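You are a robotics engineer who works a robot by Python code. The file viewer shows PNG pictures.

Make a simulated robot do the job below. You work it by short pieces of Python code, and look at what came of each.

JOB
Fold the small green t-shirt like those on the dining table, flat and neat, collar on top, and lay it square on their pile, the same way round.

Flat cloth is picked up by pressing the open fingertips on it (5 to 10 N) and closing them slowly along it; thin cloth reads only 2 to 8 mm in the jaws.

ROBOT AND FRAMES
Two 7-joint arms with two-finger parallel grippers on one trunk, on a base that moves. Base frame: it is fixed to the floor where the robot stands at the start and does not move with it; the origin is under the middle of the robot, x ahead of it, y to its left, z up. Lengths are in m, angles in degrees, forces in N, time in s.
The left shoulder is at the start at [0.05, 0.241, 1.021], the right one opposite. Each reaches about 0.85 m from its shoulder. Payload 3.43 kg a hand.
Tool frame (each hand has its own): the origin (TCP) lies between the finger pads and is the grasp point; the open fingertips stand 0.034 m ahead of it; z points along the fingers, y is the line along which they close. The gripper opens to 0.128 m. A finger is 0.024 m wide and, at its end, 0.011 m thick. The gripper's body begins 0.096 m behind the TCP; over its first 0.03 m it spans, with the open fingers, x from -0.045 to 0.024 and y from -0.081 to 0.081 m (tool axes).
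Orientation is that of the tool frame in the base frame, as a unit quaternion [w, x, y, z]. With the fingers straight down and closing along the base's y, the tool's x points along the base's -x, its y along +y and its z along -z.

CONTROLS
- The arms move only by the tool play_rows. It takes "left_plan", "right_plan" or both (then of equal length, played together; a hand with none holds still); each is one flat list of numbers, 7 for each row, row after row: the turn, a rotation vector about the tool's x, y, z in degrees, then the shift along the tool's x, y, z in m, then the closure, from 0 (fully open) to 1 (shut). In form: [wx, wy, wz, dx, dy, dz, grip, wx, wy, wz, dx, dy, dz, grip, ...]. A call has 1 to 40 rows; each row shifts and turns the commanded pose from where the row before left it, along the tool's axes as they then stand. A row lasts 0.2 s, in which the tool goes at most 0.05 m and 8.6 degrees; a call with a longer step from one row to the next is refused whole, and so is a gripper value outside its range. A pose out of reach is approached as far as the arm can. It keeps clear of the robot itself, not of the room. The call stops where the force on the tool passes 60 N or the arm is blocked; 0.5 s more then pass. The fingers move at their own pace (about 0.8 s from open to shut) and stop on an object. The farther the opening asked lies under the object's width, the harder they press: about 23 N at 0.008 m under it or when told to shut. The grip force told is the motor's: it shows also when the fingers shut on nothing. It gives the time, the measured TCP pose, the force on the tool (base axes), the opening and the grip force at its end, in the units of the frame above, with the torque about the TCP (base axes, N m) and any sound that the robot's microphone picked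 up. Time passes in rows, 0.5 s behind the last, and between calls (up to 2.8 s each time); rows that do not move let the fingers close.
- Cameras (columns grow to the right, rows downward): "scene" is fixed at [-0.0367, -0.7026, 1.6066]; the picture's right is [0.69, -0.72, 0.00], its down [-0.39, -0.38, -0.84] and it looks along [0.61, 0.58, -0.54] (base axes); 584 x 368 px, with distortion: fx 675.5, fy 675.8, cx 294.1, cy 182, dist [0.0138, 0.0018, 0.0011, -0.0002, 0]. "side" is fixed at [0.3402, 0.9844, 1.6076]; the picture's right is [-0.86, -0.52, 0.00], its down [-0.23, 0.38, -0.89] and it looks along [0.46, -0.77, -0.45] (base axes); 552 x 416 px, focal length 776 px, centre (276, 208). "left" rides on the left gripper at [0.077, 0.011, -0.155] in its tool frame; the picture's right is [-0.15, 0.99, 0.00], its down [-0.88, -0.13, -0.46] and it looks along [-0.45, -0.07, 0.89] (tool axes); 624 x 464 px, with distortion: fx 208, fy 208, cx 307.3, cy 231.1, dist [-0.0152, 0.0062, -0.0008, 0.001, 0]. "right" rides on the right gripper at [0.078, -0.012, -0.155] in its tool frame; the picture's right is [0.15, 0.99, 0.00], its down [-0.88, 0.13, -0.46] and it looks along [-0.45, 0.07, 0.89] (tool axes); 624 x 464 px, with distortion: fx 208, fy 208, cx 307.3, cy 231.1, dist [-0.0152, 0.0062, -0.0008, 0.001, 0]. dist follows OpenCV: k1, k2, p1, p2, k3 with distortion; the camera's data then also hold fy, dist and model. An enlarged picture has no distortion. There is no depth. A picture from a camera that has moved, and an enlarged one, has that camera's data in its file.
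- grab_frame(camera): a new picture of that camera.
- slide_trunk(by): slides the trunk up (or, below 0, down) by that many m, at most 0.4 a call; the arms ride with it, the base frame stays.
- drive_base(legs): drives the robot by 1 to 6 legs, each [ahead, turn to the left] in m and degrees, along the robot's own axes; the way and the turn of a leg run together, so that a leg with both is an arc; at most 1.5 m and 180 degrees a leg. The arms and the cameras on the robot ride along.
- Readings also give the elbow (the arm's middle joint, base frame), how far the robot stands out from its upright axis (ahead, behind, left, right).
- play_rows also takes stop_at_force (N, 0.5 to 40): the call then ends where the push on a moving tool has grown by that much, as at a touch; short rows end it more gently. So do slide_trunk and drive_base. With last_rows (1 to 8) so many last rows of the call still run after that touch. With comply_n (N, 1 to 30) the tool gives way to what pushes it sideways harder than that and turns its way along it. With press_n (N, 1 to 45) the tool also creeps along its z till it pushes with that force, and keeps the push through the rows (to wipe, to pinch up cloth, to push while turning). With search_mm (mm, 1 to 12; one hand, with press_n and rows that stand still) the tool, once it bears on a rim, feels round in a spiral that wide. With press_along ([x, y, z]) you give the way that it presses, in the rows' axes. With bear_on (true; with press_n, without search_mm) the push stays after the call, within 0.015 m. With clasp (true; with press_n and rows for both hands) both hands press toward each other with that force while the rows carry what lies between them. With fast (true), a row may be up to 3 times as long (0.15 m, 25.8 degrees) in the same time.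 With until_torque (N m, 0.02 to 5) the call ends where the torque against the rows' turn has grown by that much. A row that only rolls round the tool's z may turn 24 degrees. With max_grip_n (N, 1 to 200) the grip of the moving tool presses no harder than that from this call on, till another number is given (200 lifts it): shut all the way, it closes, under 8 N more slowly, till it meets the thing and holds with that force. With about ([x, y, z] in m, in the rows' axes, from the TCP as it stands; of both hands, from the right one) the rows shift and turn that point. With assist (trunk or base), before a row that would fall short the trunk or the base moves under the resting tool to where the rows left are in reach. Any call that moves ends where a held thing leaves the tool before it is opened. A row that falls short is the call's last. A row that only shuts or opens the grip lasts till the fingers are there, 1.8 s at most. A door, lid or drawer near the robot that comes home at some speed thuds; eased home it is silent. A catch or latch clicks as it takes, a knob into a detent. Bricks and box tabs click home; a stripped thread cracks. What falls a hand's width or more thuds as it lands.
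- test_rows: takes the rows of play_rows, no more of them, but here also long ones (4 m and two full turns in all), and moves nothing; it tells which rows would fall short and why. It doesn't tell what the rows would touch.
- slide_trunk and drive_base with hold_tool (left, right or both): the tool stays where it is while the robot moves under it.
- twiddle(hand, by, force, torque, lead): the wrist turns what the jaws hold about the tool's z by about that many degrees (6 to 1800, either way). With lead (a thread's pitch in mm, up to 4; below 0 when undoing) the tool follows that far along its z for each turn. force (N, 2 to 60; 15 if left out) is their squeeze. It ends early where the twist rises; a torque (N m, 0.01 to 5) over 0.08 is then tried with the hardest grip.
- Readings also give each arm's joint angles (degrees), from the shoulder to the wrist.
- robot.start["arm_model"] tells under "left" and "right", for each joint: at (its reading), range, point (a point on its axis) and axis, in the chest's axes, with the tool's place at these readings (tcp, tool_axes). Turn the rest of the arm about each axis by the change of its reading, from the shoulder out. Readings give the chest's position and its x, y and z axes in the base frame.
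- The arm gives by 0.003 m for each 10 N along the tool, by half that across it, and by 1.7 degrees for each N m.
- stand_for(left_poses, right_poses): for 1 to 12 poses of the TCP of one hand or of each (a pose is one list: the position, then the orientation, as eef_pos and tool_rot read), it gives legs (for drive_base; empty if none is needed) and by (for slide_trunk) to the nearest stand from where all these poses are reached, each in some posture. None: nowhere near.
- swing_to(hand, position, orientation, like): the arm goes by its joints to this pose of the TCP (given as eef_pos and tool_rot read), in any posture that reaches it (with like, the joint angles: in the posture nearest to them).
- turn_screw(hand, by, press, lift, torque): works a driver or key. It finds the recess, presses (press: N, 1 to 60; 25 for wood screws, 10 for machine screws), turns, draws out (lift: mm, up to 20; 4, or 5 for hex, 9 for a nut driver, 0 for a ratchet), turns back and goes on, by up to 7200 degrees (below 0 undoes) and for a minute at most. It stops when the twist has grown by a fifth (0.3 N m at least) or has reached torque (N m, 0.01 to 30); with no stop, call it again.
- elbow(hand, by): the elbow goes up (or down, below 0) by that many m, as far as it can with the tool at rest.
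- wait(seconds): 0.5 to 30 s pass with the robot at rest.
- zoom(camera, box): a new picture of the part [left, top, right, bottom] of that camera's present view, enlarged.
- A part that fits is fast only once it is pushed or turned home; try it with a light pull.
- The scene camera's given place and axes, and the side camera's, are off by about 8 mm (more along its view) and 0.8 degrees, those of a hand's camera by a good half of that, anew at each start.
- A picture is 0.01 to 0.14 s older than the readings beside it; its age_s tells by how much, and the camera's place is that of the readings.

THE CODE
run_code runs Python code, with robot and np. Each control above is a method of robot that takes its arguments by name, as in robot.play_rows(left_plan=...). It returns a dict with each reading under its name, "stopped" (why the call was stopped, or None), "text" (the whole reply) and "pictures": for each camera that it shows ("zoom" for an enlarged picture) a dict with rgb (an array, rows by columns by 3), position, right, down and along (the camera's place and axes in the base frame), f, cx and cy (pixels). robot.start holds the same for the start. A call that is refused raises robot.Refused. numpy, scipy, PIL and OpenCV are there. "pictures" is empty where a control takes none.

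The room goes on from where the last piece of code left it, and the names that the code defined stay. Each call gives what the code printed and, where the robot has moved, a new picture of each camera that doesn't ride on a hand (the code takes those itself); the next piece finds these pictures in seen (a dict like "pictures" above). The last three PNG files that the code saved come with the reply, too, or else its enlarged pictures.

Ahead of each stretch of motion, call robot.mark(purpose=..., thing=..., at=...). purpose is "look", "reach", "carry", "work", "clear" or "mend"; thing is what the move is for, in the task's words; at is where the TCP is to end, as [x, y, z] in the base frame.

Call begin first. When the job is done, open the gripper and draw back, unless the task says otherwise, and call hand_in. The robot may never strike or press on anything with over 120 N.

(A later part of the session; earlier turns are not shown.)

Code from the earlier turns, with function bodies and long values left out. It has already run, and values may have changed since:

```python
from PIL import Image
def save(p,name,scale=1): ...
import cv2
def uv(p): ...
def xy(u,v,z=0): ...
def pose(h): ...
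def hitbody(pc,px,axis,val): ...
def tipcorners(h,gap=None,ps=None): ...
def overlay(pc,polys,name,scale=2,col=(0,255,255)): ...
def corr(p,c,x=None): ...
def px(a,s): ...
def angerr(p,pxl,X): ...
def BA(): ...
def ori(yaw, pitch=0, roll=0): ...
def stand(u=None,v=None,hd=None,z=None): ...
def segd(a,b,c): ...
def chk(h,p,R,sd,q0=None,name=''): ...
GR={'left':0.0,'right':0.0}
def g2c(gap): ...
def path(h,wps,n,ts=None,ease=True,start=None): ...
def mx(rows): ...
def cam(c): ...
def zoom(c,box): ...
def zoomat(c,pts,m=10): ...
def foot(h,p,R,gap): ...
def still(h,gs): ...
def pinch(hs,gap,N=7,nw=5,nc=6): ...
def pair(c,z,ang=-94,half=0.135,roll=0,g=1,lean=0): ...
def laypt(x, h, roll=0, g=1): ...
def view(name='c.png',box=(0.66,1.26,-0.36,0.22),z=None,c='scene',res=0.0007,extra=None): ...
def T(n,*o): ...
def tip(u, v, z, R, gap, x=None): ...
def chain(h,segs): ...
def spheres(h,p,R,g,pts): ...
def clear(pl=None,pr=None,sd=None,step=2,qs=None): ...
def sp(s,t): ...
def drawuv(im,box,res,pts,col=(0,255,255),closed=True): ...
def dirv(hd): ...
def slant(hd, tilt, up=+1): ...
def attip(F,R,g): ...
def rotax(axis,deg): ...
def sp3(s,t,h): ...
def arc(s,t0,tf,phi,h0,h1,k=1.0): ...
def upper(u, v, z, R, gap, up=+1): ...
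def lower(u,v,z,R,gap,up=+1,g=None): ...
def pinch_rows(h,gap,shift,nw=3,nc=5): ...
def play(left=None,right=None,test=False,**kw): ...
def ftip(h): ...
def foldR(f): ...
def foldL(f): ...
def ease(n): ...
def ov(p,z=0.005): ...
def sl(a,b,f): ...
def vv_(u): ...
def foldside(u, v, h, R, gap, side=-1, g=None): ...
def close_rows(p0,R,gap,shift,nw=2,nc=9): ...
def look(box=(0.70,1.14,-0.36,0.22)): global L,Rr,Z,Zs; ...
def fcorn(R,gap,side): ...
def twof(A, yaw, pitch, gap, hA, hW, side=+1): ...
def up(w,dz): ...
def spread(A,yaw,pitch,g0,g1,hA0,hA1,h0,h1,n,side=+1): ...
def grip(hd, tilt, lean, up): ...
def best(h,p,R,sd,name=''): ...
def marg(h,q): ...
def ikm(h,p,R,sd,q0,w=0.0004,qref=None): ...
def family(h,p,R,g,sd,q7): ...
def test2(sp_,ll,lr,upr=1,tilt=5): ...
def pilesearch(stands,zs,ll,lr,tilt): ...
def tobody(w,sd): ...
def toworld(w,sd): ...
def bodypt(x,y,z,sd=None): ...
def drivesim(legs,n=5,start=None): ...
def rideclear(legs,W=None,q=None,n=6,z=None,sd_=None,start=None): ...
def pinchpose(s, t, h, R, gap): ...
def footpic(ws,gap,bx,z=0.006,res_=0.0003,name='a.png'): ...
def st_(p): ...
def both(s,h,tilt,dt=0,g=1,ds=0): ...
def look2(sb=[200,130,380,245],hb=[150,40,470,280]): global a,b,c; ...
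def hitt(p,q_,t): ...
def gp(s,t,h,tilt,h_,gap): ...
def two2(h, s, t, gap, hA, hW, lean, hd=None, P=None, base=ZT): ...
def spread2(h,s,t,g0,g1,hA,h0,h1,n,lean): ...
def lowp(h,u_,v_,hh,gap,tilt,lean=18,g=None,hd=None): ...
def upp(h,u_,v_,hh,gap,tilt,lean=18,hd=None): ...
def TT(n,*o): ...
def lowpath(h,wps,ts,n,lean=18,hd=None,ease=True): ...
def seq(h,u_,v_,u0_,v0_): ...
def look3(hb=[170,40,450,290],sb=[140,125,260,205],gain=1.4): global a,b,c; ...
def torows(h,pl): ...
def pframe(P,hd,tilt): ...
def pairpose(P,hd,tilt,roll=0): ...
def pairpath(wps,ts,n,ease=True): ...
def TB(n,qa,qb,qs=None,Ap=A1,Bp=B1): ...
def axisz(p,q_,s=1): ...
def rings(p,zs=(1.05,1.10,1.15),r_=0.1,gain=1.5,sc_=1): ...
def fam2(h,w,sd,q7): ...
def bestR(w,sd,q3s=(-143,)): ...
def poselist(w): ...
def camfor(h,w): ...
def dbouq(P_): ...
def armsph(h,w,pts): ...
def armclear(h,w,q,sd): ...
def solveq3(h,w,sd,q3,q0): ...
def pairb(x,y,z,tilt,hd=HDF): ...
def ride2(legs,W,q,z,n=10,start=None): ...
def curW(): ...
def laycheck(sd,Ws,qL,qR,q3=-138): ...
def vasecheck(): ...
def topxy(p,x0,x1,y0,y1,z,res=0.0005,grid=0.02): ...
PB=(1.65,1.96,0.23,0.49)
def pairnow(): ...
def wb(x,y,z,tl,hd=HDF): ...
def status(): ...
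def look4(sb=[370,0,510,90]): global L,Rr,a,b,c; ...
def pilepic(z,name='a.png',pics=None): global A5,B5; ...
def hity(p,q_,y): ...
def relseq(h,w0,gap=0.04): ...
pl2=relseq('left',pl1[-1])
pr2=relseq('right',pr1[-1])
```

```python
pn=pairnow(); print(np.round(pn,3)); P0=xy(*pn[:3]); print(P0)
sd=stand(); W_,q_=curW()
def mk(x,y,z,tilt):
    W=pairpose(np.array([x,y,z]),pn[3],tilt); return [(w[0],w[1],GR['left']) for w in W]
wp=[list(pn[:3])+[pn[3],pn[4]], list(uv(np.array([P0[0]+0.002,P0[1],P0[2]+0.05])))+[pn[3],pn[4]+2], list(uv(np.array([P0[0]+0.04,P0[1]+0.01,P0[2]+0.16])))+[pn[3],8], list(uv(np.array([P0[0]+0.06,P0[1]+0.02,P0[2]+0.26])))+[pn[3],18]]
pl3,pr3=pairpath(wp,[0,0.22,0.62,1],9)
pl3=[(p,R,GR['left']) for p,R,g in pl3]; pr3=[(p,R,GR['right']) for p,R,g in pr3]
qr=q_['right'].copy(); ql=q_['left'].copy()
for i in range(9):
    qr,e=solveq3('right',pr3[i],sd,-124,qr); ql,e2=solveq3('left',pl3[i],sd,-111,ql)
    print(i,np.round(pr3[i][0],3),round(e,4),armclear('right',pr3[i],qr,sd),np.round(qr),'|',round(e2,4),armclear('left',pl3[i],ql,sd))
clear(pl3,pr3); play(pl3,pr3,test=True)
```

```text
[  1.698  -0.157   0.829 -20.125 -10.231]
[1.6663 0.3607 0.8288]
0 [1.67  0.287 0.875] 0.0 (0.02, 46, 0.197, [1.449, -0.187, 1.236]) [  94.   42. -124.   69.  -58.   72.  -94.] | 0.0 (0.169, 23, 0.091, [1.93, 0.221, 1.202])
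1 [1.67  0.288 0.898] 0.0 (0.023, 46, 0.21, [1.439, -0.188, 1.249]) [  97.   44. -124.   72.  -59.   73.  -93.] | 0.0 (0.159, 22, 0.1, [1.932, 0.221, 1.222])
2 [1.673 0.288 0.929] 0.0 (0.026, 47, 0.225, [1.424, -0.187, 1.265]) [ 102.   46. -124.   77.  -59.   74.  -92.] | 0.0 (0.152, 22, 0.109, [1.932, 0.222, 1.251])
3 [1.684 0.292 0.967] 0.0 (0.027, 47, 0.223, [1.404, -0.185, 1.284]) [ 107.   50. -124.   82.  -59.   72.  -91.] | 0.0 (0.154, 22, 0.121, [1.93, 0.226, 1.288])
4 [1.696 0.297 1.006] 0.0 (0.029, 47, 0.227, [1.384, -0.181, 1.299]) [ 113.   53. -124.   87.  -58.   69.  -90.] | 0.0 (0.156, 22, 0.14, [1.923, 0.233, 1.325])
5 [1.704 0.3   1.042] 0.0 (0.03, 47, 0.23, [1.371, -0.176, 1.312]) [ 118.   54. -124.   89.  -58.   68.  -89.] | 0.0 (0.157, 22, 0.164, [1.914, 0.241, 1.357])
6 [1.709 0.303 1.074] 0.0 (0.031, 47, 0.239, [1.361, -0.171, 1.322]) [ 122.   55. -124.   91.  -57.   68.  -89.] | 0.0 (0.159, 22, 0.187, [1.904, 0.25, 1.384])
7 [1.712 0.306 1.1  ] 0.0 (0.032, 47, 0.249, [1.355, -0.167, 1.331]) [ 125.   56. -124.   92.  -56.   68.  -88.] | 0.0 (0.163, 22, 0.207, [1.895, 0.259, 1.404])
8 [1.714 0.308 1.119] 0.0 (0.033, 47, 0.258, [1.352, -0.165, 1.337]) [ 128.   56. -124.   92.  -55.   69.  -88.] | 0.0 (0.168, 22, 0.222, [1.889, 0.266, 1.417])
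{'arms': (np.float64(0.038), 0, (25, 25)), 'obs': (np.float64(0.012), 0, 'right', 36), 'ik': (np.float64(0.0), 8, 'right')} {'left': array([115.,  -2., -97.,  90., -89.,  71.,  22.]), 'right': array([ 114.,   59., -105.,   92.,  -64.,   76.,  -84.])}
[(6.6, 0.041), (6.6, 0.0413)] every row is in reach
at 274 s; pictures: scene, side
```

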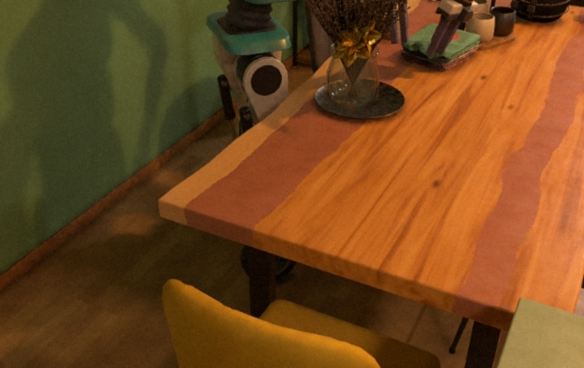

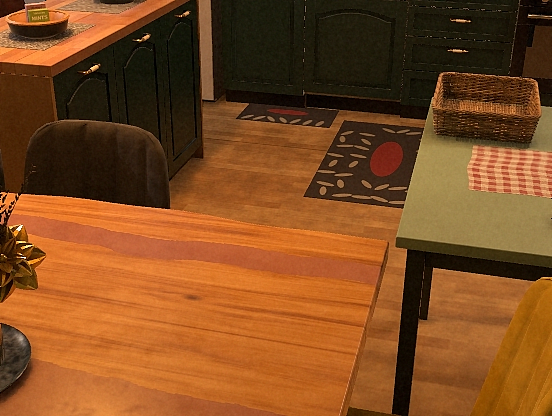

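```python
gs=np.r_[GR['left'],GR['left'],np.linspace(GR['left'],0,8)[1:]]
pl3=[(p,R,float(g)) for (p,R,_),g in zip(pl3,gs)]; pr3=[(p,R,float(g)) for (p,R,_),g in zip(pr3,gs)]
robot.mark(purpose='clear',thing='small green t-shirt',at=[float(x) for x in pl3[-1][0]])
r=play(pl3,pr3); status(); vasecheck()
c=zoom('scene',[385,10,495,85]); save(c,'b.png',2)
pilepic(0.817)
Image.fromarray(np.hstack([A5['rgb'],B5['rgb']]) if A5['rgb'].shape[0]==B5['rgb'].shape[0] else A5['rgb']).save('h.png')
```

```text
t 276.6 stopped None base [1.3723, 0.7781, -26.0] uv [1.5428 0.3294] chest z 1.23 out [0.59, 0.28, 0.29, 0.56]
  left tcp uv [ 1.7767 -0.0813  1.1204] F [1.4, 0.4, 3.4] gap 0.1277 gf 0.0 elb uv [1.9174 0.2584 1.379 ] q [119.7, -2.4, -101.8, 89.6, -84.6, 66.1, 21.7]
  right tcp uv [ 1.7276 -0.2207  1.1192] F [0.9, -0.1, -2.0] gap 0.1281 gf 0.0 elb uv [ 1.3501 -0.1709  1.317 ] q [121.3, 57.9, -114.3, 91.9, -59.6, 72.6, -85.6]
R (0.03, 47, 0.239, [1.35, -0.171, 1.317]) L (0.169, 22, 0.203, [1.918, 0.259, 1.379]) chest 1.23
vase shift px [ 0.   -0.01]
at 277 s; pictures: scene, side, b.png, a.png, h.png
```

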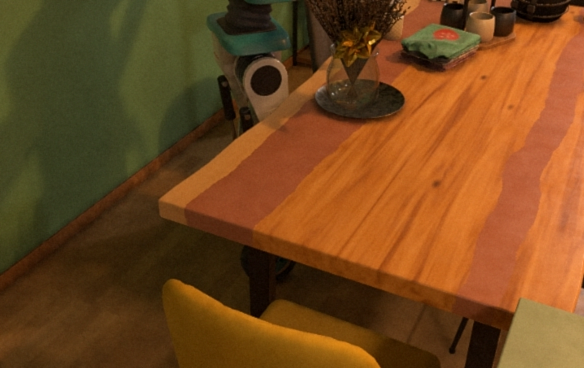

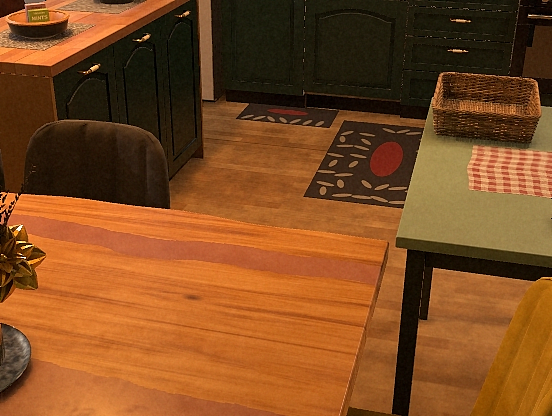

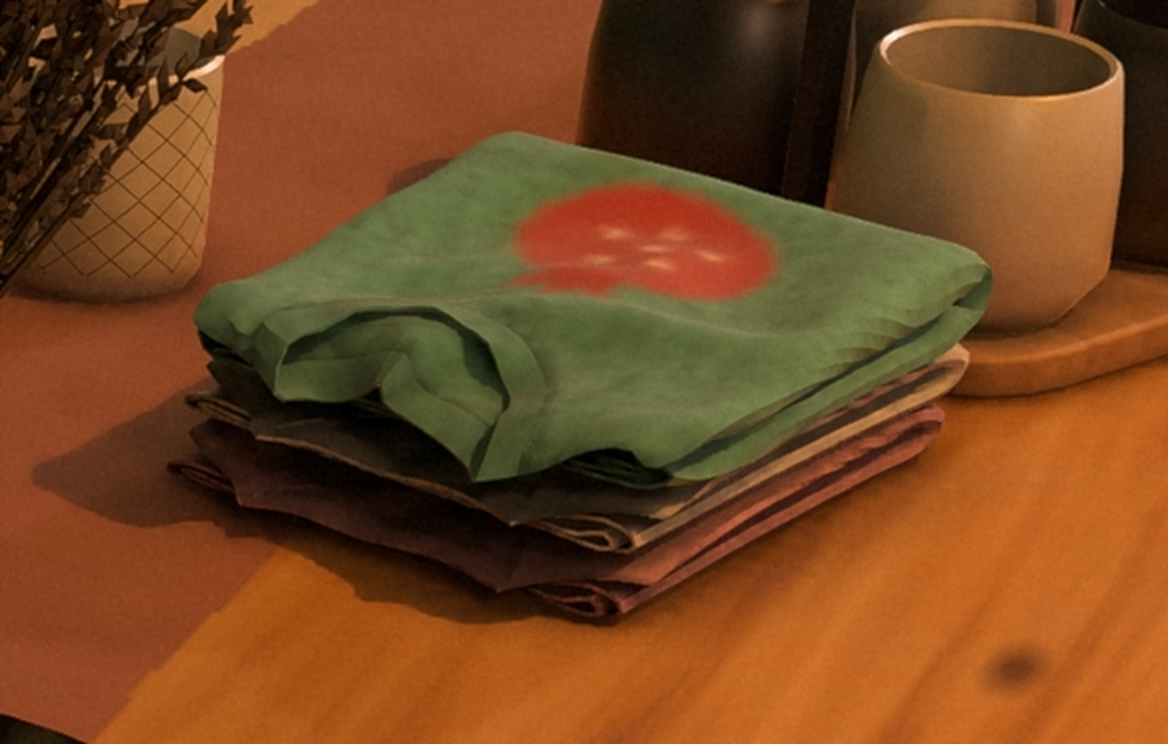

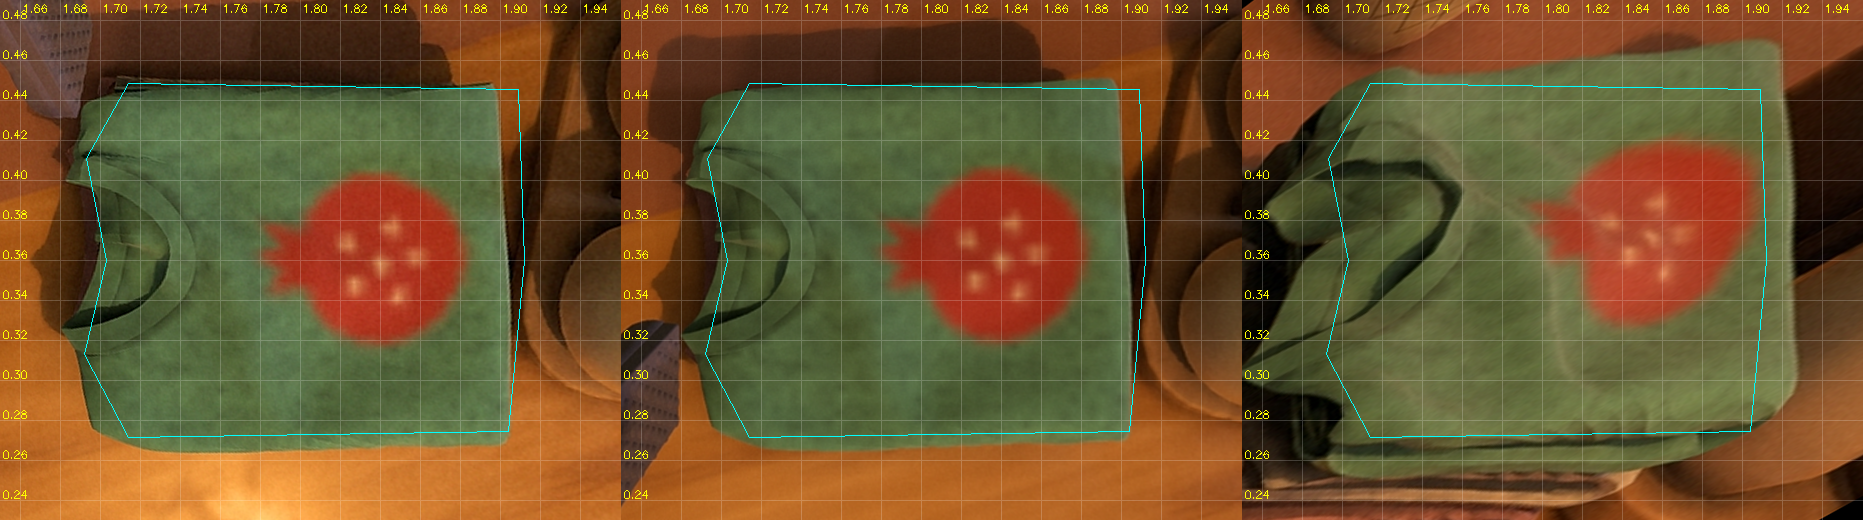

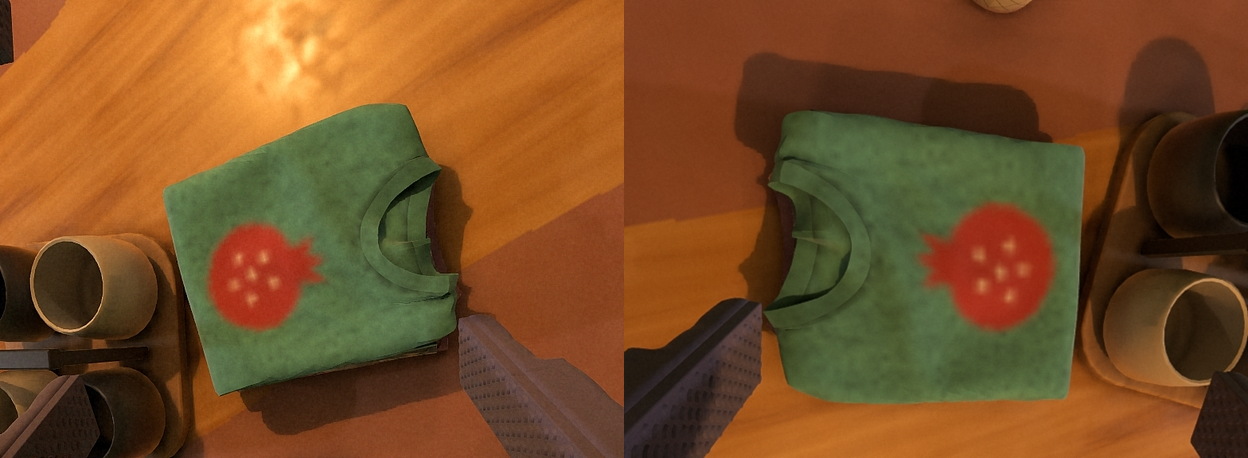

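```python
print(PB)
zs=np.arange(0.790,0.850,0.001)
def gray(im):
    g=cv2.cvtColor(im,cv2.COLOR_RGB2GRAY).astype(np.float32); g=cv2.GaussianBlur(g,(0,0),2)-cv2.GaussianBlur(g,(0,0),12); return g
def warp(p,z):
    xs=np.arange(PB[0],PB[1],0.0005); ys=np.arange(PB[3],PB[2],-0.0005); X,Y=np.meshgrid(xs,ys)
    D=np.stack([X,Y,np.full_like(X,z)],-1)-np.array(p['position'])
    w=D@np.array(p['along']); mx_=p['cx']+p['f']*(D@np.array(p['right']))/w; my_=p['cy']+p['f']*(D@np.array(p['down']))/w
    return cv2.remap(p['rgb'],mx_.astype(np.float32),my_.astype(np.float32),cv2.INTER_LINEAR)
S=[]
for z in zs:
    g1=gray(warp(A5,z)); g2=gray(warp(B5,z)); g1=cv2.warpAffine(g1,np.float32([[1,0,0],[0,1,0]]),g1.shape[::-1])
    best=None
    for dx in range(-4,5,2):
        g2s=np.roll(g2,dx,1); k=lambda a_:cv2.GaussianBlur(a_,(0,0),16)
        n=k(g1*g2s)/np.sqrt(k(g1*g1)*k(g2s*g2s)+1e-6); best=n if best is None else np.maximum(best,n)
    S.append(best)
S=np.array(S); Z=zs[S.argmax(0)]; Q=S.max(0)
for y in (0.435,0.41,0.385,0.36,0.335,0.31,0.285):
    print(y,' '.join('%.3f(%.1f)'%(Z[int((PB[3]-y)/0.0005),int((x-PB[0])/0.0005)],Q[int((PB[3]-y)/0.0005),int((x-PB[0])/0.0005)]) for x in (1.705,1.73,1.76,1.79,1.82,1.85,1.88)))
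s0=robot.start['pictures']; n1=robot.grab_frame(camera='scene')['pictures']['scene']['rgb']; n2=robot.grab_frame(camera='side')['pictures']['side']['rgb']
Image.fromarray(np.hstack([s0['scene']['rgb'],n1])).resize((1752,552),Image.LANCZOS).save('a.png')
Image.fromarray(np.hstack([s0['side']['rgb'],n2])).resize((1656,624),Image.LANCZOS).save('b.png')
L=cam('left'); Rr=cam('right'); Image.fromarray(np.hstack([L['rgb'],Rr['rgb']])).resize((1872,696),Image.LANCZOS).save('h.png')
```

```text
(1.65, 1.96, 0.23, 0.49)
0.435 0.826(0.9) 0.823(0.9) 0.820(0.9) 0.827(0.8) 0.827(0.9) 0.832(0.9) 0.838(0.8)
0.41 0.829(0.9) 0.828(0.9) 0.823(1.0) 0.825(1.0) 0.828(0.9) 0.831(0.9) 0.830(0.9)
0.385 0.826(0.7) 0.829(1.0) 0.826(0.9) 0.825(1.0) 0.825(1.0) 0.826(1.0) 0.831(1.0)
0.36 0.816(1.0) 0.825(1.0) 0.830(1.0) 0.827(1.0) 0.826(1.0) 0.825(1.0) 0.830(1.0)
0.335 0.812(0.9) 0.813(0.9) 0.827(0.9) 0.828(0.9) 0.827(1.0) 0.825(1.0) 0.829(1.0)
0.31 0.815(0.8) 0.821(1.0) 0.825(0.9) 0.826(0.9) 0.823(0.9) 0.825(0.9) 0.828(0.9)
0.285 0.820(0.9) 0.820(0.6) 0.824(0.8) 0.849(0.7) 0.833(0.8) 0.835(0.7) 0.831(0.8)
at 277 s; pictures: a.png, b.png, h.png
```

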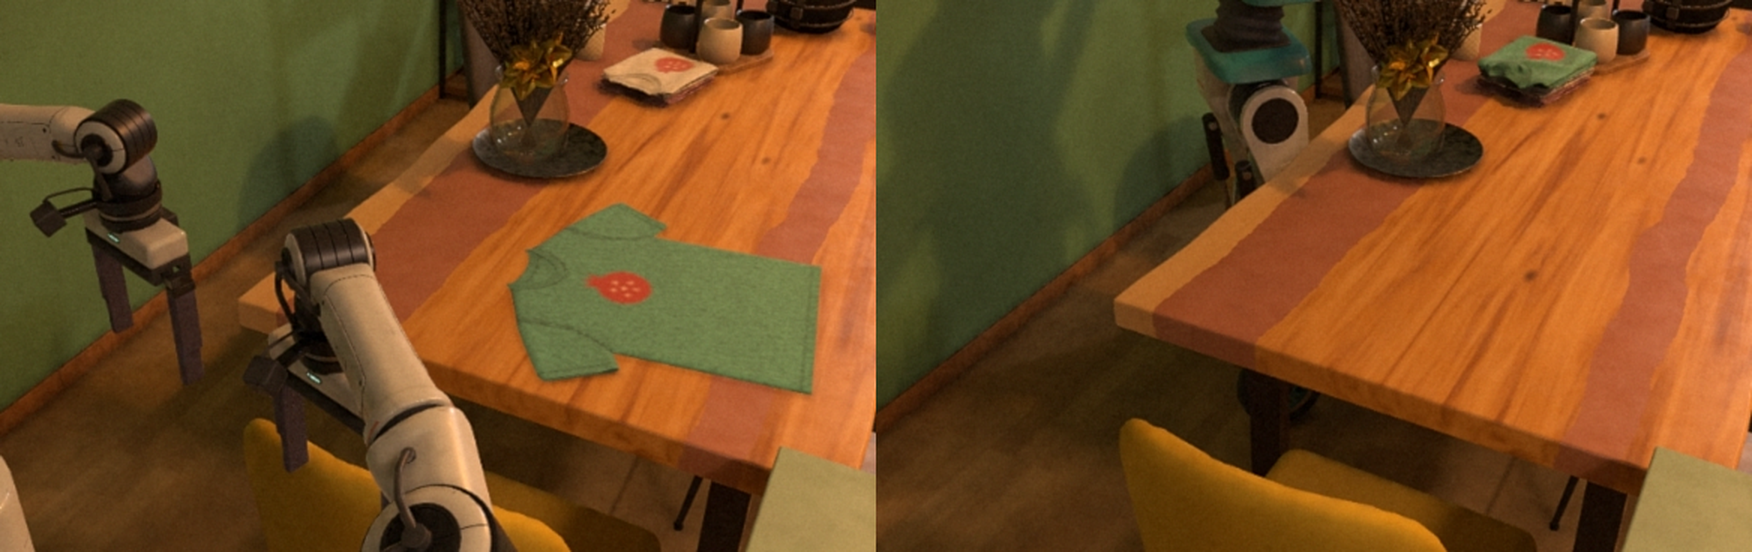

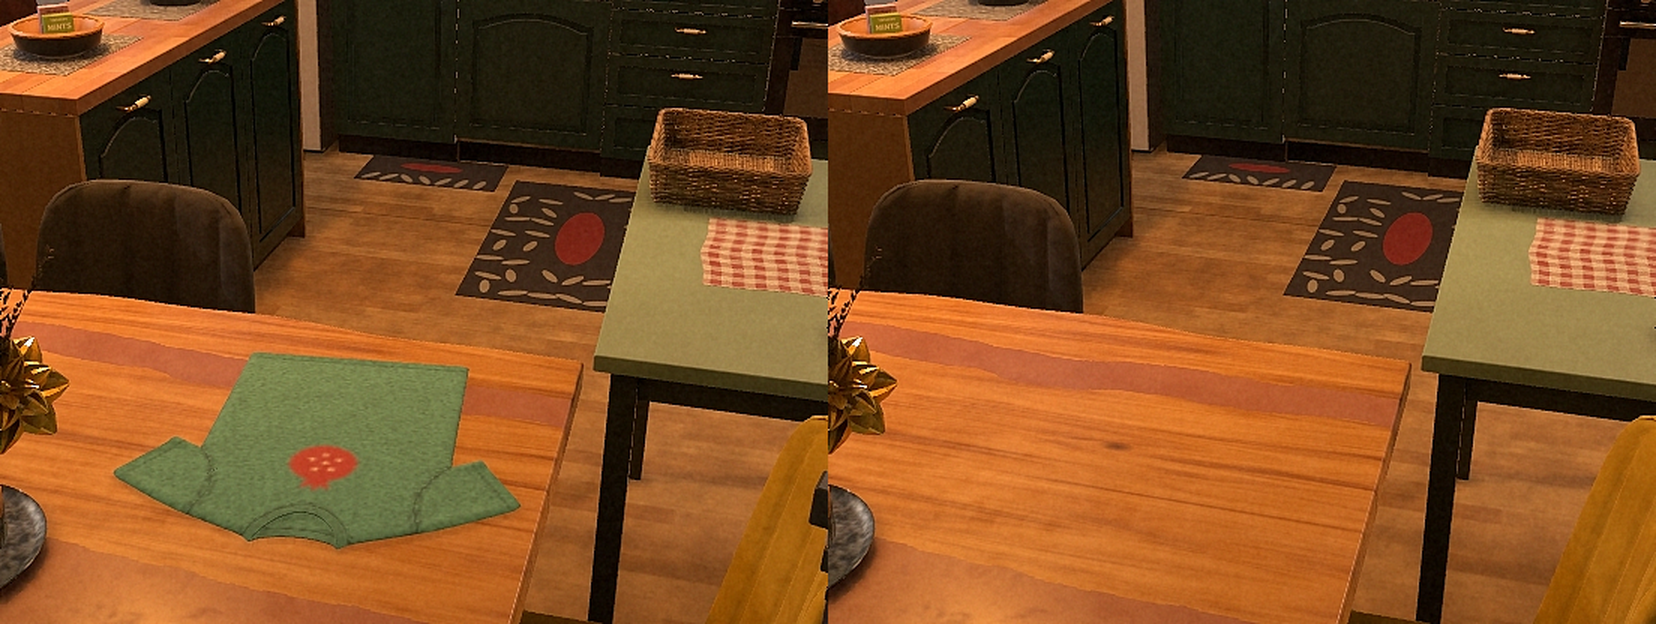

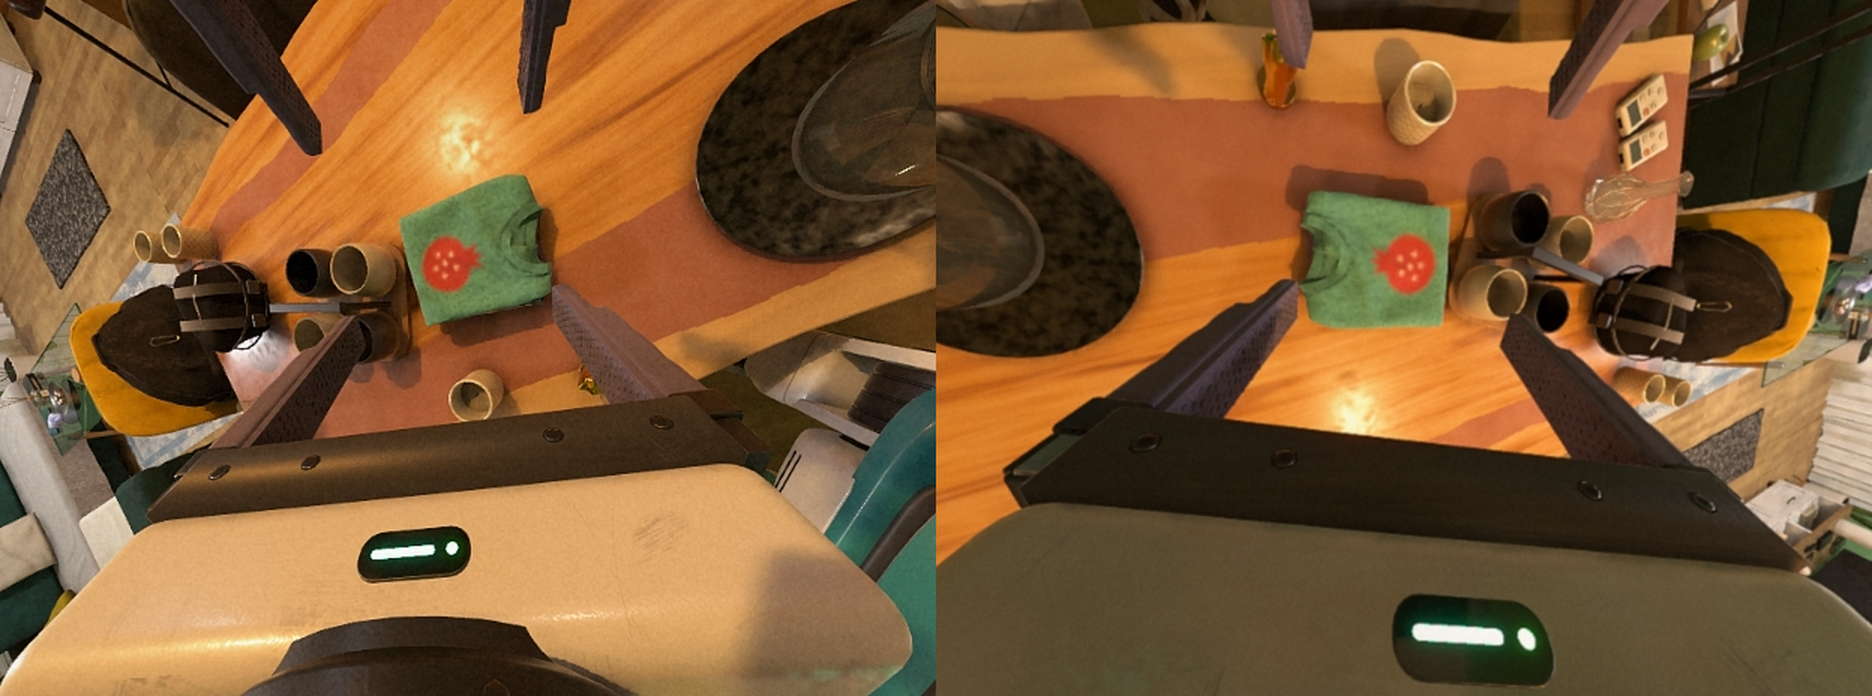

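Request:
hand_in()

```text
Handed in.
```

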